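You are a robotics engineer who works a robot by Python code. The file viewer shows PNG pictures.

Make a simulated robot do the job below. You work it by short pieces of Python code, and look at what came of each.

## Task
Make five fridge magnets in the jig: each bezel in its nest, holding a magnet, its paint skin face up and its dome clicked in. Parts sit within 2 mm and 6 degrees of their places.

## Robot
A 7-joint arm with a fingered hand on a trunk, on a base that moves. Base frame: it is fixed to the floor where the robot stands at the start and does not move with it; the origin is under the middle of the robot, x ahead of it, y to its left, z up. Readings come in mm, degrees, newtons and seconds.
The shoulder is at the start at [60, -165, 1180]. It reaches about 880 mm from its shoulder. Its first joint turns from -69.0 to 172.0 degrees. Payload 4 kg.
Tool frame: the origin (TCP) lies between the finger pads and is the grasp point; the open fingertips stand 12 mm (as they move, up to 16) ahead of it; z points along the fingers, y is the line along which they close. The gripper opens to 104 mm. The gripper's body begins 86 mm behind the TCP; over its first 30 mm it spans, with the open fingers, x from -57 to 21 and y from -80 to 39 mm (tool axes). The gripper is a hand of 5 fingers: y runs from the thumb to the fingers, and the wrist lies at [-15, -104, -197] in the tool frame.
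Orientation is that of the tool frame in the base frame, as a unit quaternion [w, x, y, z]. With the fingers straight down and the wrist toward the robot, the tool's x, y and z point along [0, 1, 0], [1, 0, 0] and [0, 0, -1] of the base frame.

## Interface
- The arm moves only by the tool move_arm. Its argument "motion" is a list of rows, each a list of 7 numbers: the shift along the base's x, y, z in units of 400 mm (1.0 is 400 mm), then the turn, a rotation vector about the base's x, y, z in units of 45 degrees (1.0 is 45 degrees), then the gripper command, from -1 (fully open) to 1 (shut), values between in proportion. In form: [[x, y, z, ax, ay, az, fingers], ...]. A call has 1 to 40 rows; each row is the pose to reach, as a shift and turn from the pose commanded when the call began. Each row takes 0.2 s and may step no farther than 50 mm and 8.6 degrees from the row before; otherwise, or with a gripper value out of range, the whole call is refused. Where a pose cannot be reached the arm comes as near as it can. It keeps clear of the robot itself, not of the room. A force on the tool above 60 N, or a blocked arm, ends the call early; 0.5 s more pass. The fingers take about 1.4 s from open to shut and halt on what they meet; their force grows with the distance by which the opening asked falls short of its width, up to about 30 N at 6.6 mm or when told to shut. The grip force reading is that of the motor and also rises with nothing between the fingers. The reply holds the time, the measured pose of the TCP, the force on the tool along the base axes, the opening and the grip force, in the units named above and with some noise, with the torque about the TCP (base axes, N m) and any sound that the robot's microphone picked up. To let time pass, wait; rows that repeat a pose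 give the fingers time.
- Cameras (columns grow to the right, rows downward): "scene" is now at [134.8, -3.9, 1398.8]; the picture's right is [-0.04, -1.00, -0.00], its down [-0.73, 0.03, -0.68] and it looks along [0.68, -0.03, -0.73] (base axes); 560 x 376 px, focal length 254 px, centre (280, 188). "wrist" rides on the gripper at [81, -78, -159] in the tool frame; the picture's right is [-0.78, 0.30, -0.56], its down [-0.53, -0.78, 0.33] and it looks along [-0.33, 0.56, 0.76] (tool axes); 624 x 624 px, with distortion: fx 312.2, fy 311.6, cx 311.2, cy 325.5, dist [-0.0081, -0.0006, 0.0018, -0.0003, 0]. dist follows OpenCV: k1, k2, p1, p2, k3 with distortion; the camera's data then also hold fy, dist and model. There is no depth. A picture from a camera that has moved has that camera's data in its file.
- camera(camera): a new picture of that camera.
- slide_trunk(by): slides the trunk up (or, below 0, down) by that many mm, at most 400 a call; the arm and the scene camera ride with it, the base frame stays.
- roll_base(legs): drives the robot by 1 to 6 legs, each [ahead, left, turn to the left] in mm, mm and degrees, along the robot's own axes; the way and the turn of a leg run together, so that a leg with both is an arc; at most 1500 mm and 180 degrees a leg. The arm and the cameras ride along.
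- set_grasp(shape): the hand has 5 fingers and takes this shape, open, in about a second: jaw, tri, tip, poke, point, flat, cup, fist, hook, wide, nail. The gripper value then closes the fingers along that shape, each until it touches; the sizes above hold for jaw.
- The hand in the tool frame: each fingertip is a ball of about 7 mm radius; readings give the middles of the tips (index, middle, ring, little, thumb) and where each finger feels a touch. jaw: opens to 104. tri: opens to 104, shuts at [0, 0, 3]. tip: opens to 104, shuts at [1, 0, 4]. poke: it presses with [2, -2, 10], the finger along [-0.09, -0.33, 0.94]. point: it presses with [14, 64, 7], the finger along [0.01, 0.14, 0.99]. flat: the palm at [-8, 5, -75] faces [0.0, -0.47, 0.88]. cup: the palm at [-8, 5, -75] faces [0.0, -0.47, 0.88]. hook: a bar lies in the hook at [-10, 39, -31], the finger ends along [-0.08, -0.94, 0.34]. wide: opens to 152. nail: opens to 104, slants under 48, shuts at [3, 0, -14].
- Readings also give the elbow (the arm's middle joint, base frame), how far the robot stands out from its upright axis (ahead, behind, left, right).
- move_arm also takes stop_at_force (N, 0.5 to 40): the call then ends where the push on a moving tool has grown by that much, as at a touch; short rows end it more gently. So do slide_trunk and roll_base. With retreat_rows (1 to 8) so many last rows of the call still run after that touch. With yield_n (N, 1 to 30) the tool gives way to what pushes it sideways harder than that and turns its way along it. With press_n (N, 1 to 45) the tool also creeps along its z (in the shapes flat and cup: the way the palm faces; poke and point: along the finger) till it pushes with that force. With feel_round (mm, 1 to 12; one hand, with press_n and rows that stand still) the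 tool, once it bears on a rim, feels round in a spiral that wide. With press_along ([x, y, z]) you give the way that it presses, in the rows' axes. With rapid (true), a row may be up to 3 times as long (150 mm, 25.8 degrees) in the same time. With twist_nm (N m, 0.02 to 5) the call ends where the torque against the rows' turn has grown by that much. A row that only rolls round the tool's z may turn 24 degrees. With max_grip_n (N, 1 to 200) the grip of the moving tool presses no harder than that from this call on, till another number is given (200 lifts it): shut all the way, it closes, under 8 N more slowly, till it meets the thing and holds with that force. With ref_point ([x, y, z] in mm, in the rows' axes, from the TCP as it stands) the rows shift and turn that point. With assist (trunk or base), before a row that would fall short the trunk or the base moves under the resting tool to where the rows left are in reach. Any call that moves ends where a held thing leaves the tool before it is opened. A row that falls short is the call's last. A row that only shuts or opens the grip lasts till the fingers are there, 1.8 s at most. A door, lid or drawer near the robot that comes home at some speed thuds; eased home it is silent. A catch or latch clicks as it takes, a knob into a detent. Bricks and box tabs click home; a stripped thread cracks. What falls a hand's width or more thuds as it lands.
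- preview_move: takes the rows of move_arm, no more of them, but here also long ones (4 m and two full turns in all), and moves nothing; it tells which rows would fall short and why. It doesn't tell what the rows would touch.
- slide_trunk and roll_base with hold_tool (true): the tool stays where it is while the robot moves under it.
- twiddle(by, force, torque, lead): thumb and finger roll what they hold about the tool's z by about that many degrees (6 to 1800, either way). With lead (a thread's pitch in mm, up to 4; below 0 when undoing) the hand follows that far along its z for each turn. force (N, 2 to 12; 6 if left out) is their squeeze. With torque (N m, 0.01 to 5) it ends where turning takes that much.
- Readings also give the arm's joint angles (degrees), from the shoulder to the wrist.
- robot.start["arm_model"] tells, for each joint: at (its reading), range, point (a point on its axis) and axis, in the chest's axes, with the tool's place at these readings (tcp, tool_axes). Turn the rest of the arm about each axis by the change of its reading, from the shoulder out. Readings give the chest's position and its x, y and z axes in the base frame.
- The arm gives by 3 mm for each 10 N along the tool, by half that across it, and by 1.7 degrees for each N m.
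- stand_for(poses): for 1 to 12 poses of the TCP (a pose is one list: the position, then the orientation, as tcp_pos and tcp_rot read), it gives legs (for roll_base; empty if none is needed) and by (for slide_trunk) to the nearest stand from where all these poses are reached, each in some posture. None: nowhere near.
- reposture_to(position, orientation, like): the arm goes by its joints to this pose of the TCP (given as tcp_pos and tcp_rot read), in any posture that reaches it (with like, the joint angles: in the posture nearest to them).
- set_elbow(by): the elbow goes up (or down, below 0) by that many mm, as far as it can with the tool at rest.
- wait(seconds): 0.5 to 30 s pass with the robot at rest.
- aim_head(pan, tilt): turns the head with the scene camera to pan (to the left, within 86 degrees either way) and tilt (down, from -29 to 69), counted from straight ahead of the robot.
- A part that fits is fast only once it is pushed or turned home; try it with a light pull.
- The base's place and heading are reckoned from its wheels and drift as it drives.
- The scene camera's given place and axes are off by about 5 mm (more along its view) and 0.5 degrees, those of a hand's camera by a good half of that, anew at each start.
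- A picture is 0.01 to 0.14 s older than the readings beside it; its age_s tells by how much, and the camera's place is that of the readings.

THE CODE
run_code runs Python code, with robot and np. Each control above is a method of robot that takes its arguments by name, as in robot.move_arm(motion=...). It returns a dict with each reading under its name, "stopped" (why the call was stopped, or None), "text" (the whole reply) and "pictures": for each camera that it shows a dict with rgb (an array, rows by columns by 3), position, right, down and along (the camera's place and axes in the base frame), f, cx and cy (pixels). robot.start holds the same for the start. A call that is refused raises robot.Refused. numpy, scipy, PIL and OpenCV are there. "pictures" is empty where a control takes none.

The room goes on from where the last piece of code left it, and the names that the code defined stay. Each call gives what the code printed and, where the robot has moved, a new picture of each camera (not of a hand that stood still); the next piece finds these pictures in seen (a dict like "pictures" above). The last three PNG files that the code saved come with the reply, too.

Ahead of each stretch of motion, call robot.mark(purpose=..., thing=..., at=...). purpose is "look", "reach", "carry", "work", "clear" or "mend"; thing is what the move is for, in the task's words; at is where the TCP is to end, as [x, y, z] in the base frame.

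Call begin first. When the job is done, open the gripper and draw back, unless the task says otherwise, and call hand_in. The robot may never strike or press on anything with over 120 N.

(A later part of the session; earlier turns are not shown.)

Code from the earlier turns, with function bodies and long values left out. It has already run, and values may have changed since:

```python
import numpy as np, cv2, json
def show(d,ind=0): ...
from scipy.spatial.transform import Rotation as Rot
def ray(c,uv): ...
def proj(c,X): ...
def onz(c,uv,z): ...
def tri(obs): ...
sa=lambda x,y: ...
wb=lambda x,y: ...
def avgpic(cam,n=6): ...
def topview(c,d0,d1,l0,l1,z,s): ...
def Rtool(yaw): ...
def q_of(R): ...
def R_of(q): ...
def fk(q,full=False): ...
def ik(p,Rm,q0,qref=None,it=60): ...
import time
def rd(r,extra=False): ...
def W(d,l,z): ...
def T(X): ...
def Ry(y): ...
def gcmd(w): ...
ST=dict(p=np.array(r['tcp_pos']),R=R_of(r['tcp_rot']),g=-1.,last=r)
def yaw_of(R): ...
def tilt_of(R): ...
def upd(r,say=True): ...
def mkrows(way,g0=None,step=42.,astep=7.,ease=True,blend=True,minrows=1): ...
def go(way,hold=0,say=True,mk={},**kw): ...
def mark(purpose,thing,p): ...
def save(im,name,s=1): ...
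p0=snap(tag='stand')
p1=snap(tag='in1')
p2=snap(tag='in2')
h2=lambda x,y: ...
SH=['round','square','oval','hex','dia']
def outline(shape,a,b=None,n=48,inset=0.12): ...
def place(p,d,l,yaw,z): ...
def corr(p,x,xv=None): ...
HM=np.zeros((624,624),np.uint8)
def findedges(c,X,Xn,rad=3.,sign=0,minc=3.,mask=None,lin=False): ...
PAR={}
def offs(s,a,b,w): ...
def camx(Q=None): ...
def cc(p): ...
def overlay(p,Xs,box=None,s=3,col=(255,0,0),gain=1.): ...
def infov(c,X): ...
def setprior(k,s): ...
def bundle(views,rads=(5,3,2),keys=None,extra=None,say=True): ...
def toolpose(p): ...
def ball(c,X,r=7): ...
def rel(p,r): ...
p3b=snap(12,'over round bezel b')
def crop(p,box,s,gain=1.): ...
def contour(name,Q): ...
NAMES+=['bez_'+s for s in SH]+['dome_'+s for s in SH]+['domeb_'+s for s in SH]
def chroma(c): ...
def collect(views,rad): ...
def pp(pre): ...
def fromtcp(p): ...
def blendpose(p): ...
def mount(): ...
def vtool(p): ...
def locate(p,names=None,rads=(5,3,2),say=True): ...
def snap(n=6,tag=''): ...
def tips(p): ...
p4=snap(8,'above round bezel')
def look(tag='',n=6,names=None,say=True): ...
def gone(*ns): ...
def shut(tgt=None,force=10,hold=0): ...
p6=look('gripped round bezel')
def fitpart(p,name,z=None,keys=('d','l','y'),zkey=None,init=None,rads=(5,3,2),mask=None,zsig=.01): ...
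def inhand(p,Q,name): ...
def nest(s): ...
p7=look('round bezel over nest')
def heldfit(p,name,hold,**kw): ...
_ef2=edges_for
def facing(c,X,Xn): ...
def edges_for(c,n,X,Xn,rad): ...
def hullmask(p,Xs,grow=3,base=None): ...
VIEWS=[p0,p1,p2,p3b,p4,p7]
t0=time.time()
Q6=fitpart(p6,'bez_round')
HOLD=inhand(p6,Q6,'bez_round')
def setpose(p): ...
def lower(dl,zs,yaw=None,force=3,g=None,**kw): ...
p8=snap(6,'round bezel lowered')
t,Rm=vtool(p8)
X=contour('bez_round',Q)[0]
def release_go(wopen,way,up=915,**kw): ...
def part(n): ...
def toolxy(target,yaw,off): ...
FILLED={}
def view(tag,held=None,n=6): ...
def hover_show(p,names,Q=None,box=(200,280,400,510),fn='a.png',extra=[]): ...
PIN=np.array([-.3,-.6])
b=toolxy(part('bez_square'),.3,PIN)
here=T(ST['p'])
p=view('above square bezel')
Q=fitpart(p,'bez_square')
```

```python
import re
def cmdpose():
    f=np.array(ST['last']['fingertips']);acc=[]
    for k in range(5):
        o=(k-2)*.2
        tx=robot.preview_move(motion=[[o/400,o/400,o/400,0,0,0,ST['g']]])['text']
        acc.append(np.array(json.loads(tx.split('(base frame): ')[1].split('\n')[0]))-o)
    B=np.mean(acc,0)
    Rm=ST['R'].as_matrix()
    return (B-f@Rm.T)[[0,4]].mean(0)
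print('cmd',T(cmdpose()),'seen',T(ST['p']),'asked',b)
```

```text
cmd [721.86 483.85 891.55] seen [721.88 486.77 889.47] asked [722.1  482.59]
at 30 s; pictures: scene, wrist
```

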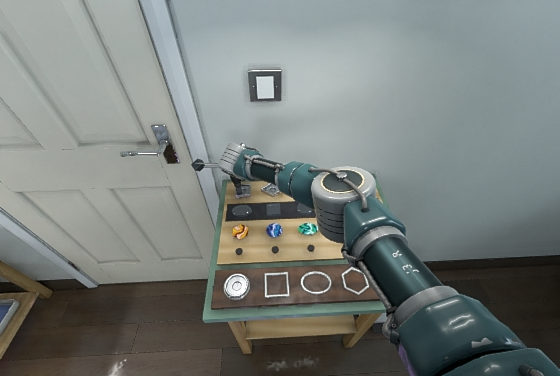

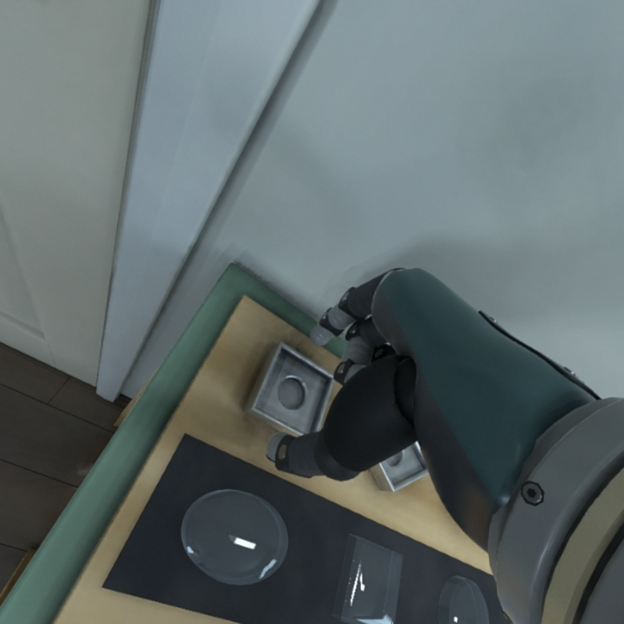

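```python
ERR=[]
_view=view
def view(tag,held=None,n=6):
    p=_view(tag,held,n);c=T(cmdpose());p['cmd']=c;s=T(ST['p']);ERR.append((tag,c,s,T(ST['last']['tcp_pos']),ST['last']['joint angles']));print('   seen-cmd',s-c,'reading-cmd',T(ST['last']['tcp_pos'])-c);return p
ERR.append(('above sq',T(cmdpose()),T(ST['p']),T(ST['last']['tcp_pos']),ST['last']['joint angles']))
PAR.update({k:Q[k] for k in('bez_square_d','bez_square_l','bez_square_y')})
b=toolxy(part('bez_square'),.2,PIN);print(b)
r=go([((b[0],b[1]+.5,874.1),.2,gcmd(59))],mk=dict(minrows=3),hold=1)
p=view('at square bezel');Q=fitpart(p,'bez_square');hover_show(p,['bez_square'],Q)
```

```text
[722.75 482.37]
t 30.8 stop: None | tcp [722.54 481.02 875.8 ] yaw 0.23 tilt [ 0.13 -0.22] F [-0.21  0.68 -0.9 ] w 58.8 g 0.1 tips [0.0, 35.8, 4.0] [-0.3, -37.4, 3.1]
   >> joints allow a turn about the tool's z of: [20.0, -30.0]
seen tool [722.95 481.42 874.72] yaw 0.16 tilt [ 0.06 -0.13] n 240 med 0.17 xv [-0.    0.04  0.03 -0.62 -0.61  0.72]
   seen-cmd [-0.57  1.81 -1.73] reading-cmd [-0.98  1.41 -0.65]
bez_square fit [722.18 481.92   0.09 873.13] n 22 med 0.09
at 31 s; pictures: scene, wrist, a.png
```

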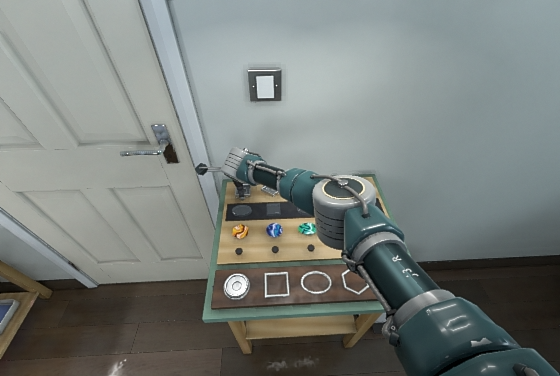

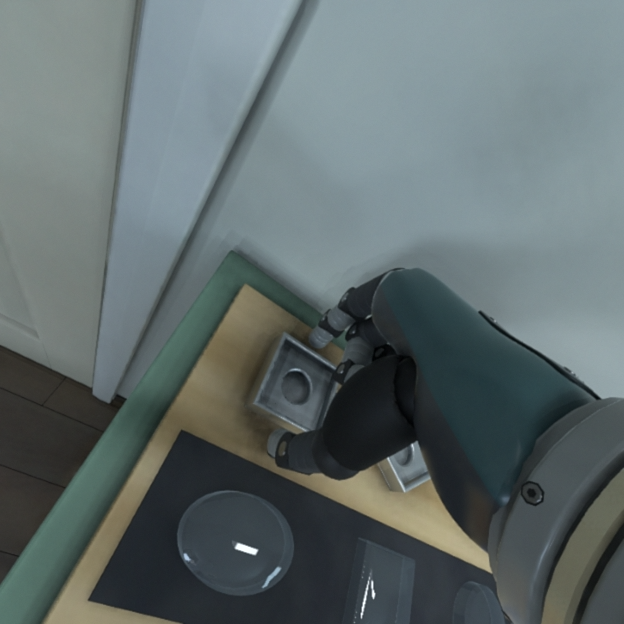

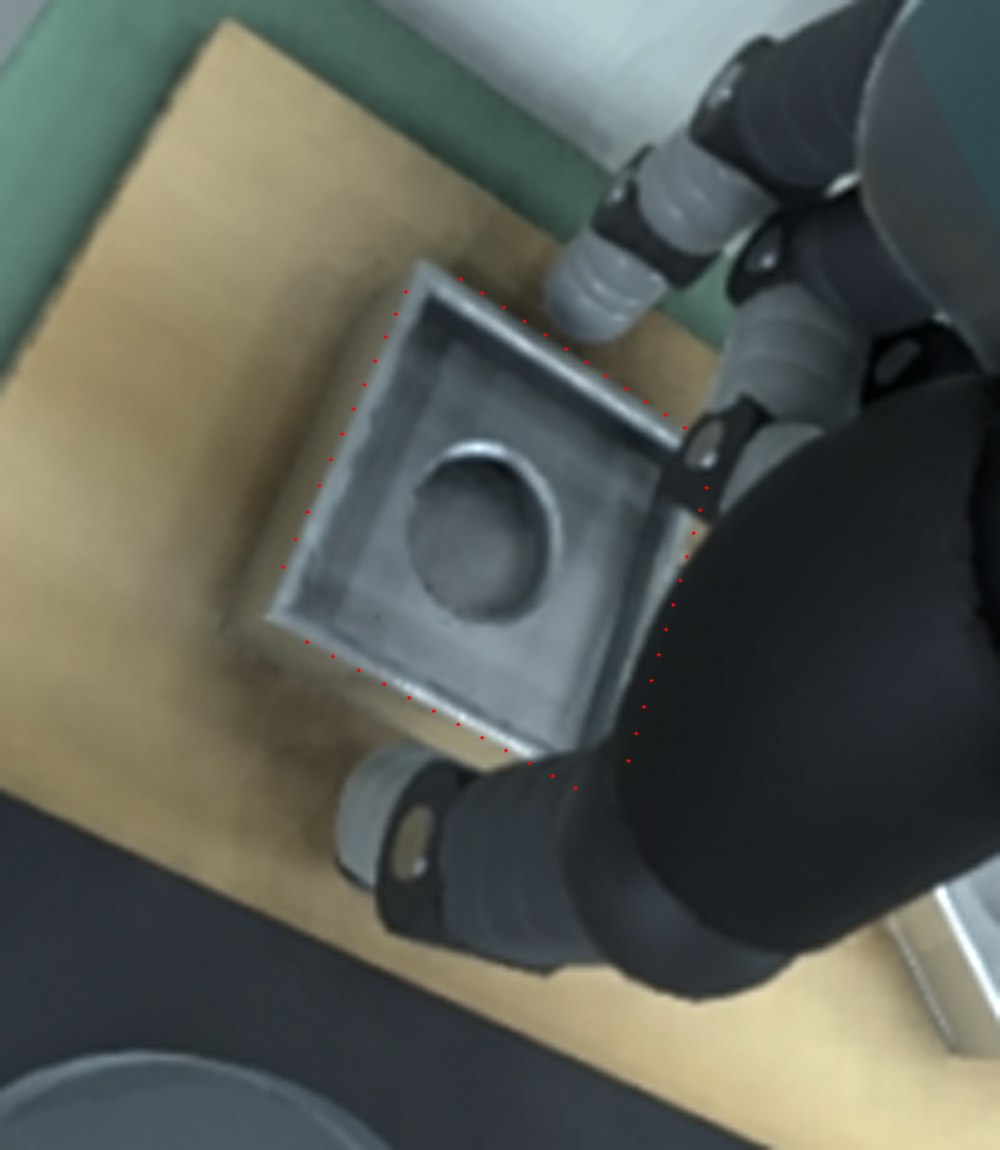

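```python
r=shut((722.9,482.1,874.2),10)
gone('bez_square')
pg=view('gripped square bezel',held=(36,36,0,16));Q=fitpart(pg,'bez_square');HOLD=inhand(pg,Q,'bez_square');print(HOLD)
hover_show(pg,['bez_square'],Q,fn='b.png')
def carry_to(s,what,hold,zh,zend,up=915,objyaw=.3,xy=None):
    yaw=objyaw-hold[1];n=toolxy(nest(s) if xy is None else xy,yaw,hold[0]);here=T(ST['p'])
    mark('carry',what,(n[0],n[1],zend))
    v=n-here[:2];v/=np.linalg.norm(v)
    return go([((here[0],here[1],up),None,1),((n[0]-v[0]*10,n[1]-v[1]*10,up),yaw,1),((n[0],n[1],zh),yaw,1)],hold=1)
def heldQ(p,name,hold):
    t,Rm=vtool(p);X=T(t+Rm@hold[0]);y=hold[1]+yaw_of(Rot.from_matrix(Rm));Q=dict(PAR);k=name.split('_')[0]
    Q.update({name+'_d':X[0],name+'_l':X[1],{'bez':'z_bez','skin':'z_skin','dome':'z_mat'}.get(k,'z_mag'):X[2]})
    if name+'_y' in Q: Q[name+'_y']=y
    return Q,X,y
def show_bez(p,s,hold):
    Q,X,y=heldQ(p,'bez_'+s,hold);print('held at',X,'yaw %.2f'%y,'nest',nest(s),'off',X[:2]-nest(s))
    C=contour('bez_'+s,Q)[0]
    save(overlay(p,[C,C-[0,0,14.7],contour('nestin_'+s,PAR)[0]],box=(215,310,375,480),s=7,gain=1.5),'a.png');return X,y
if r['gripper_force']>6 and 38<r['width']<50:
    r=carry_to('square','square bezel',HOLD,890,880)
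    p=view('square bezel over nest',held=(36,36,0,16));X,y=show_bez(p,'square',HOLD)
```

```text
t 32.2 stop: None | tcp [722.5  481.33 874.4 ] yaw 0.23 tilt [ 0.13 -0.22] F [0.41 0.3  0.6 ] w 43.6 g 9.5 tips [1.0, 28.5, 4.0] [0.1, -30.8, 3.3]
   >> touch: [[1.3, 23.9, 4.7], -, -, -, [-0.2, -26.4, 3.0]]
   >> joints allow a turn about the tool's z of: [20.0, -30.0]
seen tool [722.61 481.18 873.7 ] yaw 0.11 tilt [ 0.06 -0.11] n 217 med 0.17 xv [-0.01 -0.    0.07 -0.26  0.46  1.1 ]
   seen-cmd [-0.04  1.08 -2.25] reading-cmd [-0.15  1.23 -1.55]
Traceback (most recent call last):
  File "code27", line 4, in <module>
    pg=view('gripped square bezel',held=(36,36,0,16));Q=fitpart(pg,'bez_square');HOLD=inhand(pg,Q,'bez_square');print(HOLD)
                                                        ~~~~~~~^^^^^^^^^^^^^^^^^
  File "code20", line 27, in fitpart
    x=least_squares(res,[Q[a] for a in ks]).x;e=res(x,True)
      ~~~~~~~~~~~~~^^^^^^^^^^^^^^^^^^^^^^^^
  File "code20", line 24, in res
    Q.update(zip(ks,x));e=np.concatenate([((proj(c,contour(n,Q)[0][i])-e)*nn).sum(1) for n,i,e,nn in ob if len(i)])
                          ~~~~~~~~~~~~~~^^^^^^^^^^^^^^^^^^^^^^^^^^^^^^^^^^^^^^^^^^^^^^^^^^^^^^^^^^^^^^^^^^^^^^^^^^^
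ValueError: need at least one array to concatenate
at 32 s; pictures: scene, wrist
```

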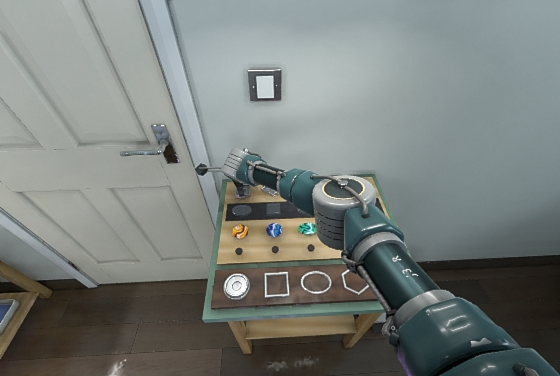

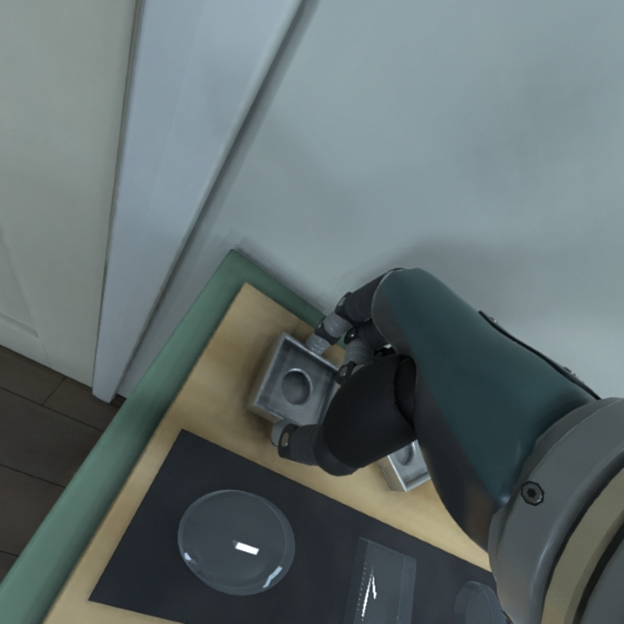

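```python
Q=fitpart(pg,'bez_square',mask=HM);HOLD=inhand(pg,Q,'bez_square');print(HOLD)
hover_show(pg,['bez_square'],Q,fn='b.png')
def carry_to(s,what,hold,zh,zend,up=915,objyaw=.3,xy=None):
    yaw=objyaw-hold[1];n=toolxy(nest(s) if xy is None else xy,yaw,hold[0]);here=T(ST['p'])
    mark('carry',what,(n[0],n[1],zend))
    v=n-here[:2];v/=np.linalg.norm(v)
    ST['p']=cmdpose()
    here=T(ST['p'])
    return go([((here[0],here[1],up),None,1),((n[0]-v[0]*10,n[1]-v[1]*10,up),yaw,1),((n[0],n[1],zh),yaw,1)],hold=1)
def heldQ(p,name,hold):
    t,Rm=vtool(p);X=T(t+Rm@hold[0]);y=hold[1]+yaw_of(Rot.from_matrix(Rm));Q=dict(PAR);k=name.split('_')[0]
    Q.update({name+'_d':X[0],name+'_l':X[1],{'bez':'z_bez','skin':'z_skin','dome':'z_mat'}.get(k,'z_mag'):X[2]})
    if name+'_y' in Q: Q[name+'_y']=y
    return Q,X,y
def show_bez(p,s,hold):
    Q,X,y=heldQ(p,'bez_'+s,hold);print('held at',X,'yaw %.2f'%y,'nest',nest(s),'off',X[:2]-nest(s))
    C=contour('bez_'+s,Q)[0]
    save(overlay(p,[C,C-[0,0,14.7],contour('nestin_'+s,PAR)[0]],box=(215,310,375,480),s=7,gain=1.5),'a.png');return X,y
r=carry_to('square','square bezel',HOLD,890,880)
p=view('square bezel over nest',held=(30,30,0,16));X,y=show_bez(p,'square',HOLD)
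```

```text
bez_square fit [721.37 482.14   0.67 873.13] n 21 med 0.06
(array([ 0.96, -1.24,  0.57]), np.float64(0.5614019694479923))
t 35.6 stop: None | tcp [397.22 378.56 890.1 ] yaw 0.14 tilt [0.12 0.19] F [-0.95 -0.34 -0.5 ] w 43.7 g 10.1 tips [-0.4, 28.5, 3.5] [0.1, -30.8, 3.3]
   >> touch: [[0.1, 24.3, 3.8], -, -, -, [-0.4, -25.7, 3.2]]
   >> joints allow a turn about the tool's z of: [70.0, -80.0]
seen tool [396.32 379.09 890.71] yaw 0.07 tilt [0.03 0.16] n 643 med 0.16 xv [-0.08  0.02  0.01 -0.48 -0.33 -0.6 ]
   seen-cmd [-0.24 -0.64  0.91] reading-cmd [ 0.66 -1.17  0.3 ]
held at [395.08 380.05 890.14] yaw 0.63 nest [395.26 380.51] off [-0.18 -0.45]
at 36 s; pictures: scene, wrist, b.png, a.png
```

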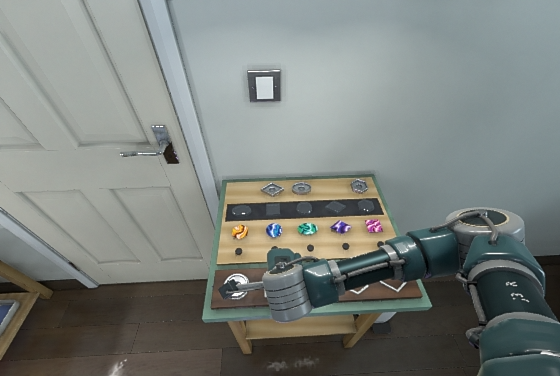

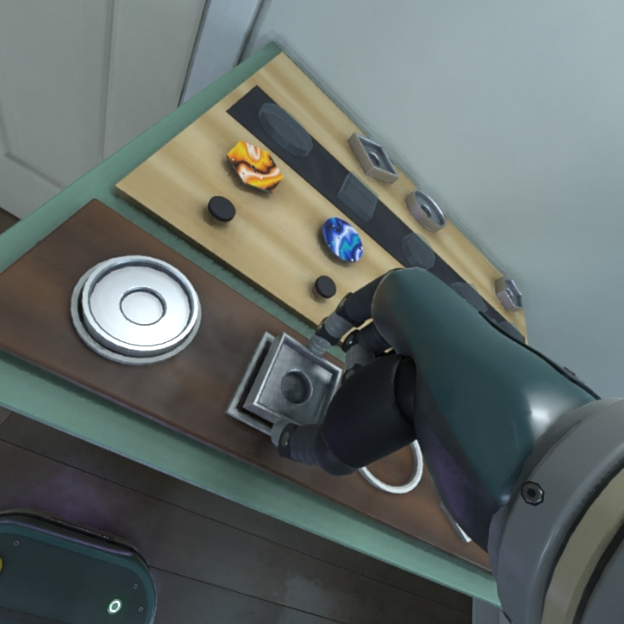

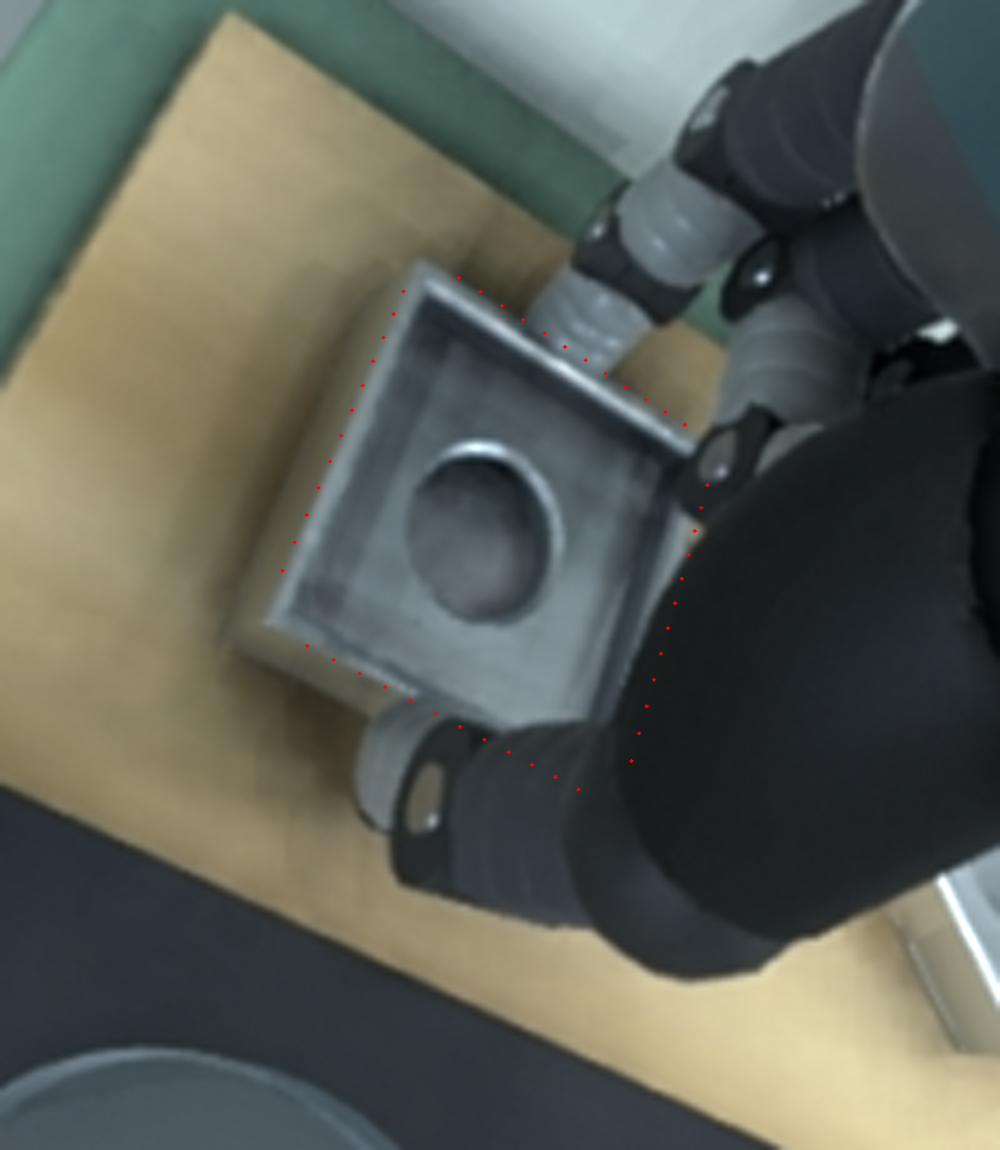

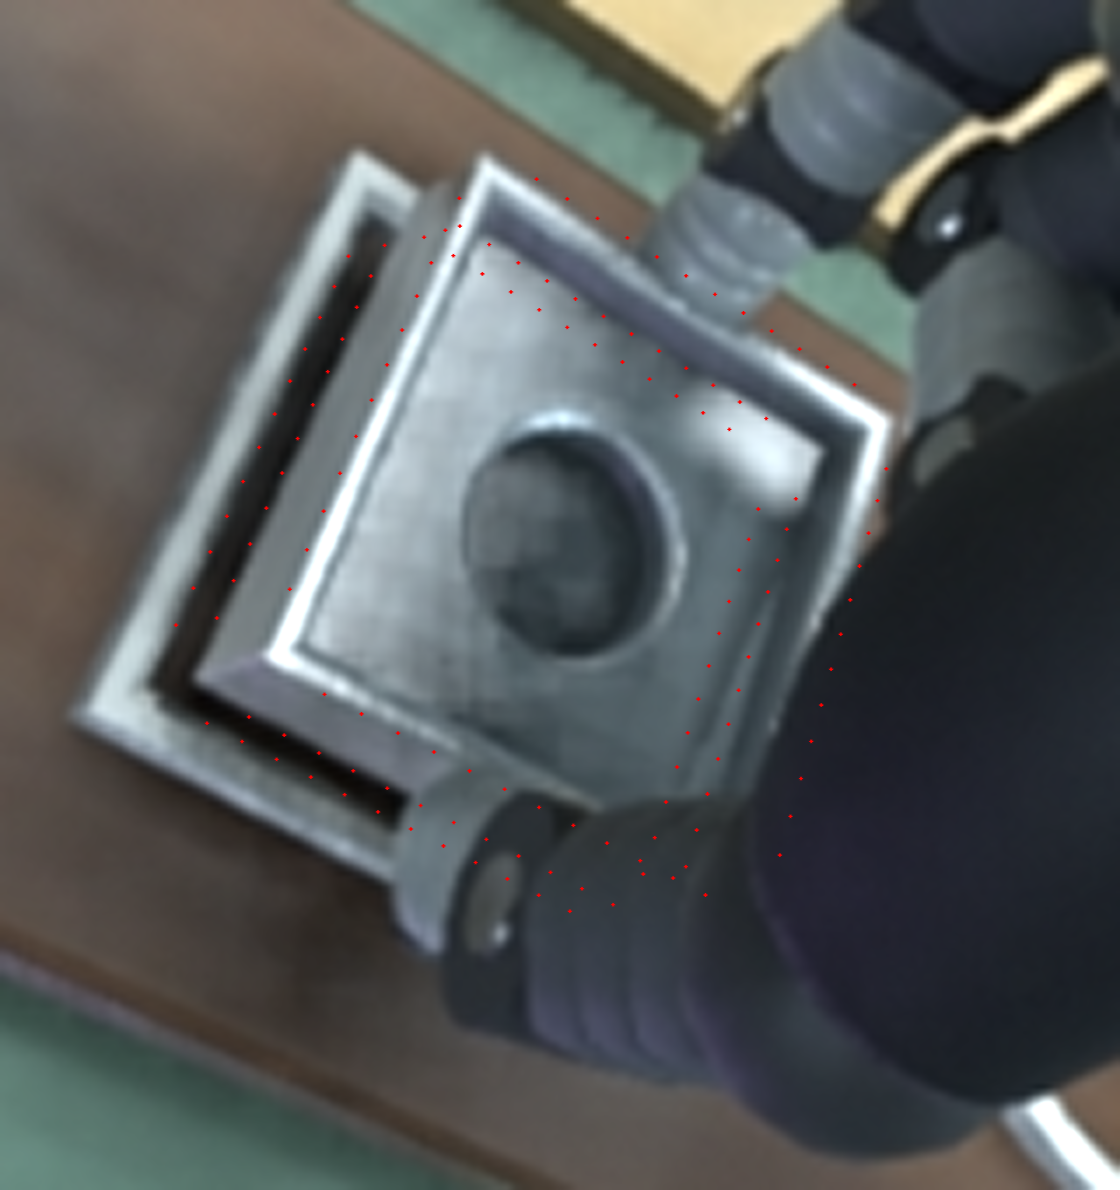

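```python
def set_bez(s,X,y,hold,adj=(0,0)):
    here=T(ST['p']);d=nest(s)-X[:2]+adj;zc=879.+hold[0][2]
    zs=[zc+8,zc+5.5,*np.arange(zc+4.3,zc-3,-1.1)]
    r=lower(here[:2]+d,zs,yaw=yaw_of(ST['R'])+.3-y,force=3)
    p=view(s+' bezel lowered',held=(36,30,0,16));X,y=show_bez(p,s,hold);return p,X
p,X=set_bez('square',X,y,HOLD,(-.1,-.1))
```

```text
t 37.9 stop: stopped in row 9: the force on the tool changed by as much as was asked; the commanded pose now lies on the row's line, as far along as the tool got | tcp [396.75 379.56 880.1 ] yaw -0.37 tilt [0.09 0.35] F [-0.24 -0.89  2.1 ] w 43.5 g 10.1 tips [-0.4, 28.5, 3.5] [0.1, -30.8, 3.3]
   >> touch: [[0.6, 24.6, 3.9], -, -, -, [0.6, -26.4, 2.3]]
   >> joints allow a turn about the tool's z of: [70.0, -80.0]
   >> stopped in row 9: the force on the tool changed by as much as was asked; the commanded pose now lies on the row's line, as far along as the tool got
seen tool [396.68 380.67 879.72] yaw -0.43 tilt [-0.03  0.23] n 643 med 0.17 xv [-0.07  0.05 -0.03 -0.98 -0.69 -0.56]
   seen-cmd [0.07 0.6  0.52] reading-cmd [ 0.14 -0.51  0.9 ]
held at [395.46 381.64 879.16] yaw 0.13 nest [395.26 380.51] off [0.19 1.14]
at 38 s; pictures: scene, wrist, a.png
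```

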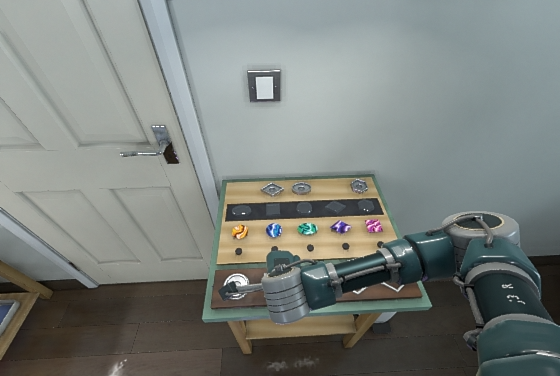

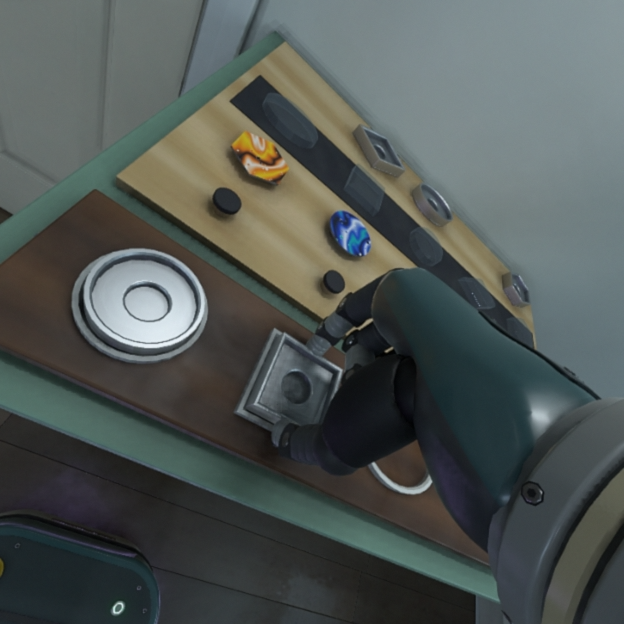

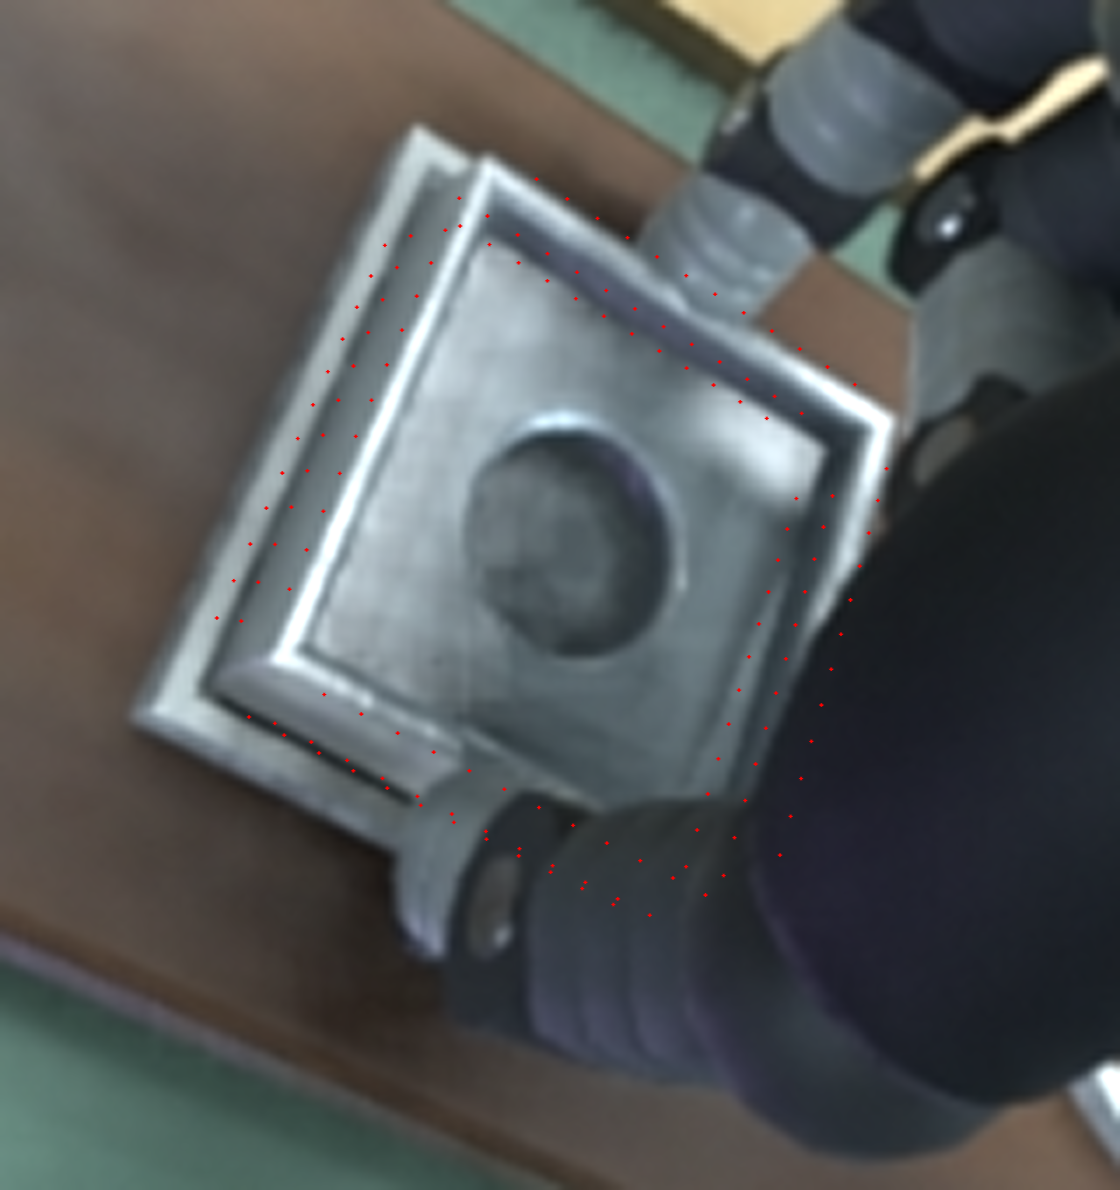

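```python
def letgo(what,wopen,dz=20):
    here=T(ST['p']);mark('clear',what,(here[0],here[1],here[2]+dz));g=gcmd(wopen)
    rows=[[0.,0,0,0,0,0,g]]+[[0.,0,float(dz*f/400),0,0,0,g] for f in(.3,1.)]
    r=robot.move_arm(motion=rows);ST['g']=g;return upd(r)
def reach(what,xy,yaw,wopen,zh,zend,up=912):
    mark('reach',what,(xy[0],xy[1],zend));ST['p']=cmdpose();here=T(ST['p'])
    v=xy-here[:2];v/=np.linalg.norm(v);g=gcmd(wopen)
    way=[((here[0]+v[0]*25,here[1]+v[1]*25,max(up,here[2])),None,None),((xy[0]-v[0]*15,xy[1]-v[1]*15,up),yaw,g),((xy[0],xy[1],zh),yaw,g)]
    tx=robot.preview_move(motion=mkrows(way))['text']
    if not tx.startswith('every row'): print(tx);raise SystemExit
    return go(way,hold=1)
GY=dict(round=.3,square=.3,oval=.3,hex=30.3,dia=36.7)
r=letgo('square bezel',62);FILLED['square']=879.
PIN=np.array([0,-.8])
b=toolxy(part('bez_dia'),GY['dia'],PIN)
r=reach('diamond bezel',b,GY['dia'],61,890,874)
p=view('above dia bezel');Q=fitpart(p,'bez_dia');hover_show(p,['bez_dia'],Q);print(b)
```

```text
t 39.7 stop: None | tcp [397.34 379.95 899.4 ] yaw -0.37 tilt [0.19 0.29] F [-0.54 -0.03 -0.4 ] w 62.3 g 0.0 tips [0.4, 37.3, 4.3] [-0.2, -38.7, 3.4]
   >> joints allow a turn about the tool's z of: [70.0, -80.0]
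t 42.9 stop: None | tcp [723.63 382.54 888.7 ] yaw 36.75 tilt [-0.14 -0.08] F [-0.23 -0.22 -0.3 ] w 62.2 g 0.1 tips [0.4, 37.3, 4.3] [-0.2, -38.7, 3.4]
   >> joints allow a turn about the tool's z of: [0.0, -20.0]
seen tool [723.16 383.16 889.09] yaw 36.79 tilt [-0.04 -0.02] n 308 med 0.19 xv [ 0.03  0.03  0.01 -0.53 -0.42 -0.92]
   seen-cmd [ 0.31  0.83 -0.86] reading-cmd [ 0.78  0.21 -1.25]
bez_dia fit [722.6  381.95  -0.11 873.13] n 36 med 0.26
[722.7  382.41]
at 43 s; pictures: scene, wrist, a.png
```

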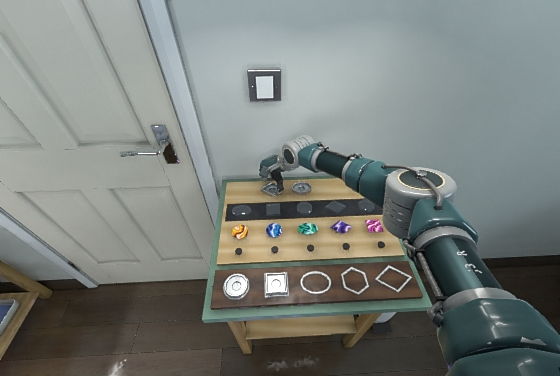

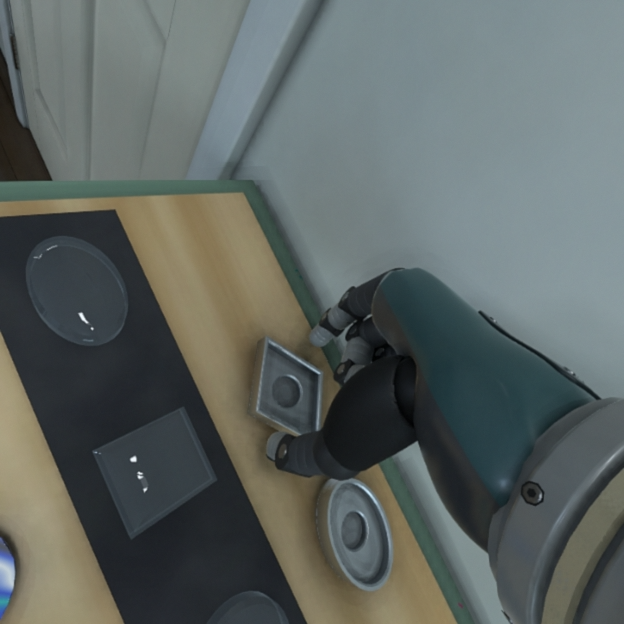

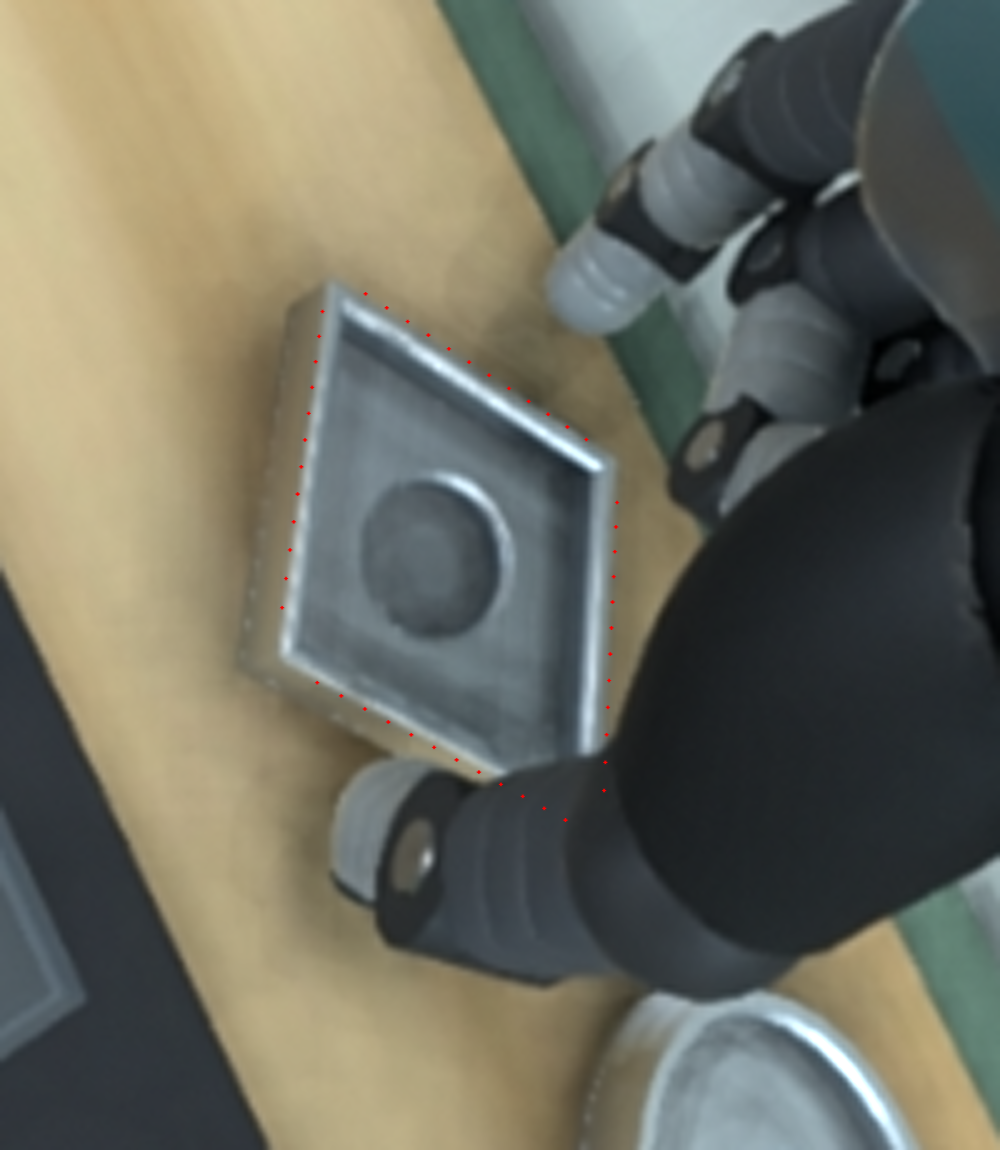

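```python
def mix(p,k=.6):
    t,Rm=vtool(p);ST['p']=k*t+(1-k)*W(*p['cmd']);ST['R']=Rot.from_matrix(Rm)
def down_shut(p,xy,z,yaw,wopen,force):
    mix(p);rows=mkrows([((xy[0],xy[1],z),yaw,gcmd(wopen))],minrows=3)
    rows+=[rows[-1],rows[-1][:6]+[1.]]
    r=robot.move_arm(motion=rows,max_grip_n=force);ST['g']=1.;return upd(r)
def touchc(r):
    tc=r.get('touch');return tc
PAR.update({k:Q[k] for k in('bez_dia_d','bez_dia_l','bez_dia_y')})
pdia=p
r=down_shut(p,toolxy(part('bez_dia'),36.5,PIN),874.2,36.5,57,10)
gone('bez_dia')
pg=view('gripped dia bezel',held=(44,30,0,16));Q=fitpart(pg,'bez_dia',mask=HM);HOLD=inhand(pg,Q,'bez_dia');print(HOLD,r.get('touch'))
hover_show(pg,['bez_dia'],Q,fn='b.png')
```

```text
t 45.3 stop: None | tcp [723.89 382.22 874.  ] yaw 36.26 tilt [-0.08  0.14] F [-0.49 -0.12  0.6 ] w 40.6 g 10.3 tips [-0.7, 26.7, 4.5] [0.4, -29.5, 2.8]
   >> mean force: [0.01, 0.04, -0.01]
   >> touch: [[-1.2, 23.0, 3.8], -, -, -, [-0.4, -24.7, 3.0]]
   >> joints allow a turn about the tool's z of: [0.0, 0.0]
seen tool [723.58 382.93 873.76] yaw 36.31 tilt [-0.04  0.02] n 259 med 0.17 xv [-0.02  0.05 -0.07 -0.56 -0.11 -0.16]
   seen-cmd [ 0.2   1.16 -0.79] reading-cmd [ 0.51  0.45 -0.55]
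bez_dia fit [722.61 381.73  -0.76 873.13] n 21 med 0.13
(array([-0.4 , -1.49,  0.63]), np.float64(-37.06800719831532)) [[-1.2, 23.0, 3.8], None, None, None, [-0.4, -24.7, 3.0]]
at 45 s; pictures: scene, wrist, b.png
```

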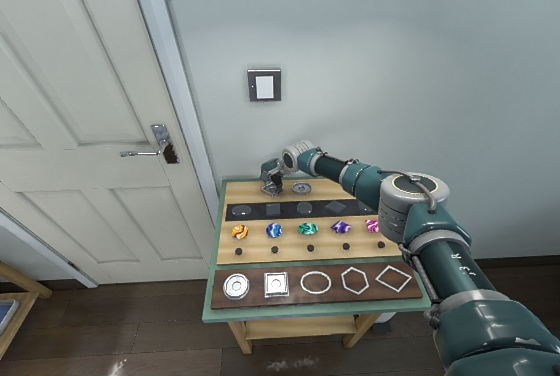

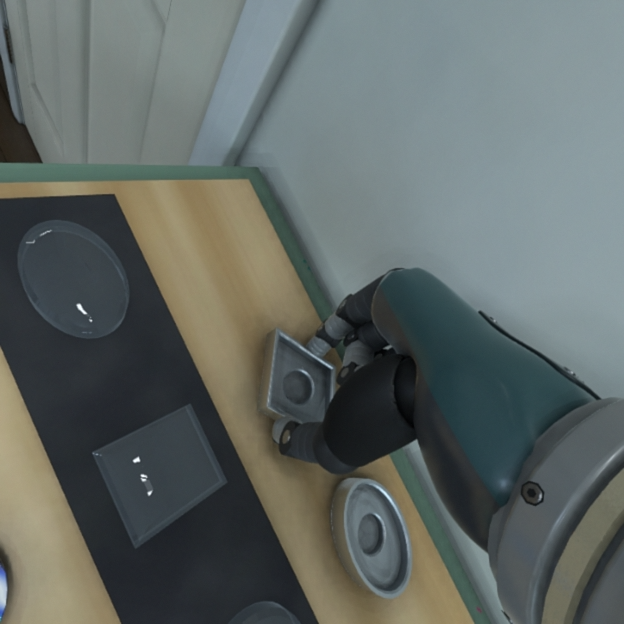

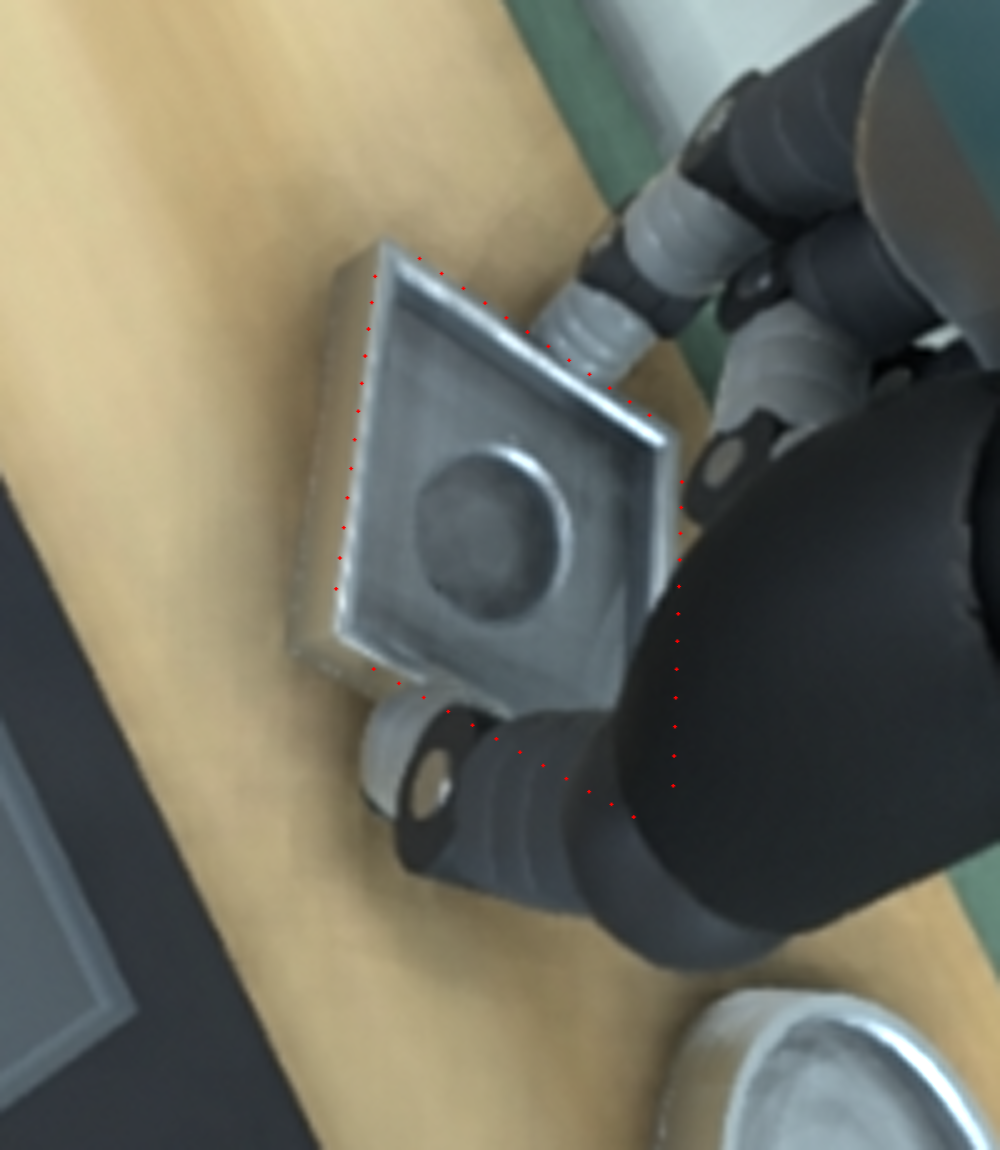

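```python
HOLD=(np.array([-.35,-1.3,.63]),-36.5)
r=carry_to('dia','diamond bezel',HOLD,890,880)
p=view('dia bezel over nest',held=(44,28,0,16));X,y=show_bez(p,'dia',HOLD)
save(overlay(p,[contour(n,PAR)[0] for n in NAMES],s=2),'b.png')
```

```text
t 49.0 stop: None | tcp [395.2   80.51 890.4 ] yaw 36.75 tilt [-0.03 -0.11] F [ 1.09  0.74 -0.3 ] w 39.8 g 9.9 tips [0.3, 26.8, 3.4] [-0.8, -30.4, 2.5]
   >> touch: [[0.3, 21.6, 4.6], -, -, -, [-0.2, -24.8, 3.1]]
   >> joints allow a turn about the tool's z of: [0.0, 0.0]
seen tool [395.72  80.93 890.19] yaw 36.71 tilt [ 0.02 -0.2 ] n 626 med 0.28 xv [ 0.    0.04 -0.02 -0.31 -0.32  1.16]
   seen-cmd [-1.96 -0.45  0.85] reading-cmd [-2.49 -0.86  1.05]
held at [394.89  79.87 889.57] yaw 0.21 nest [396.63  79.98] off [-1.74 -0.12]
at 49 s; pictures: scene, wrist, a.png, b.png
```

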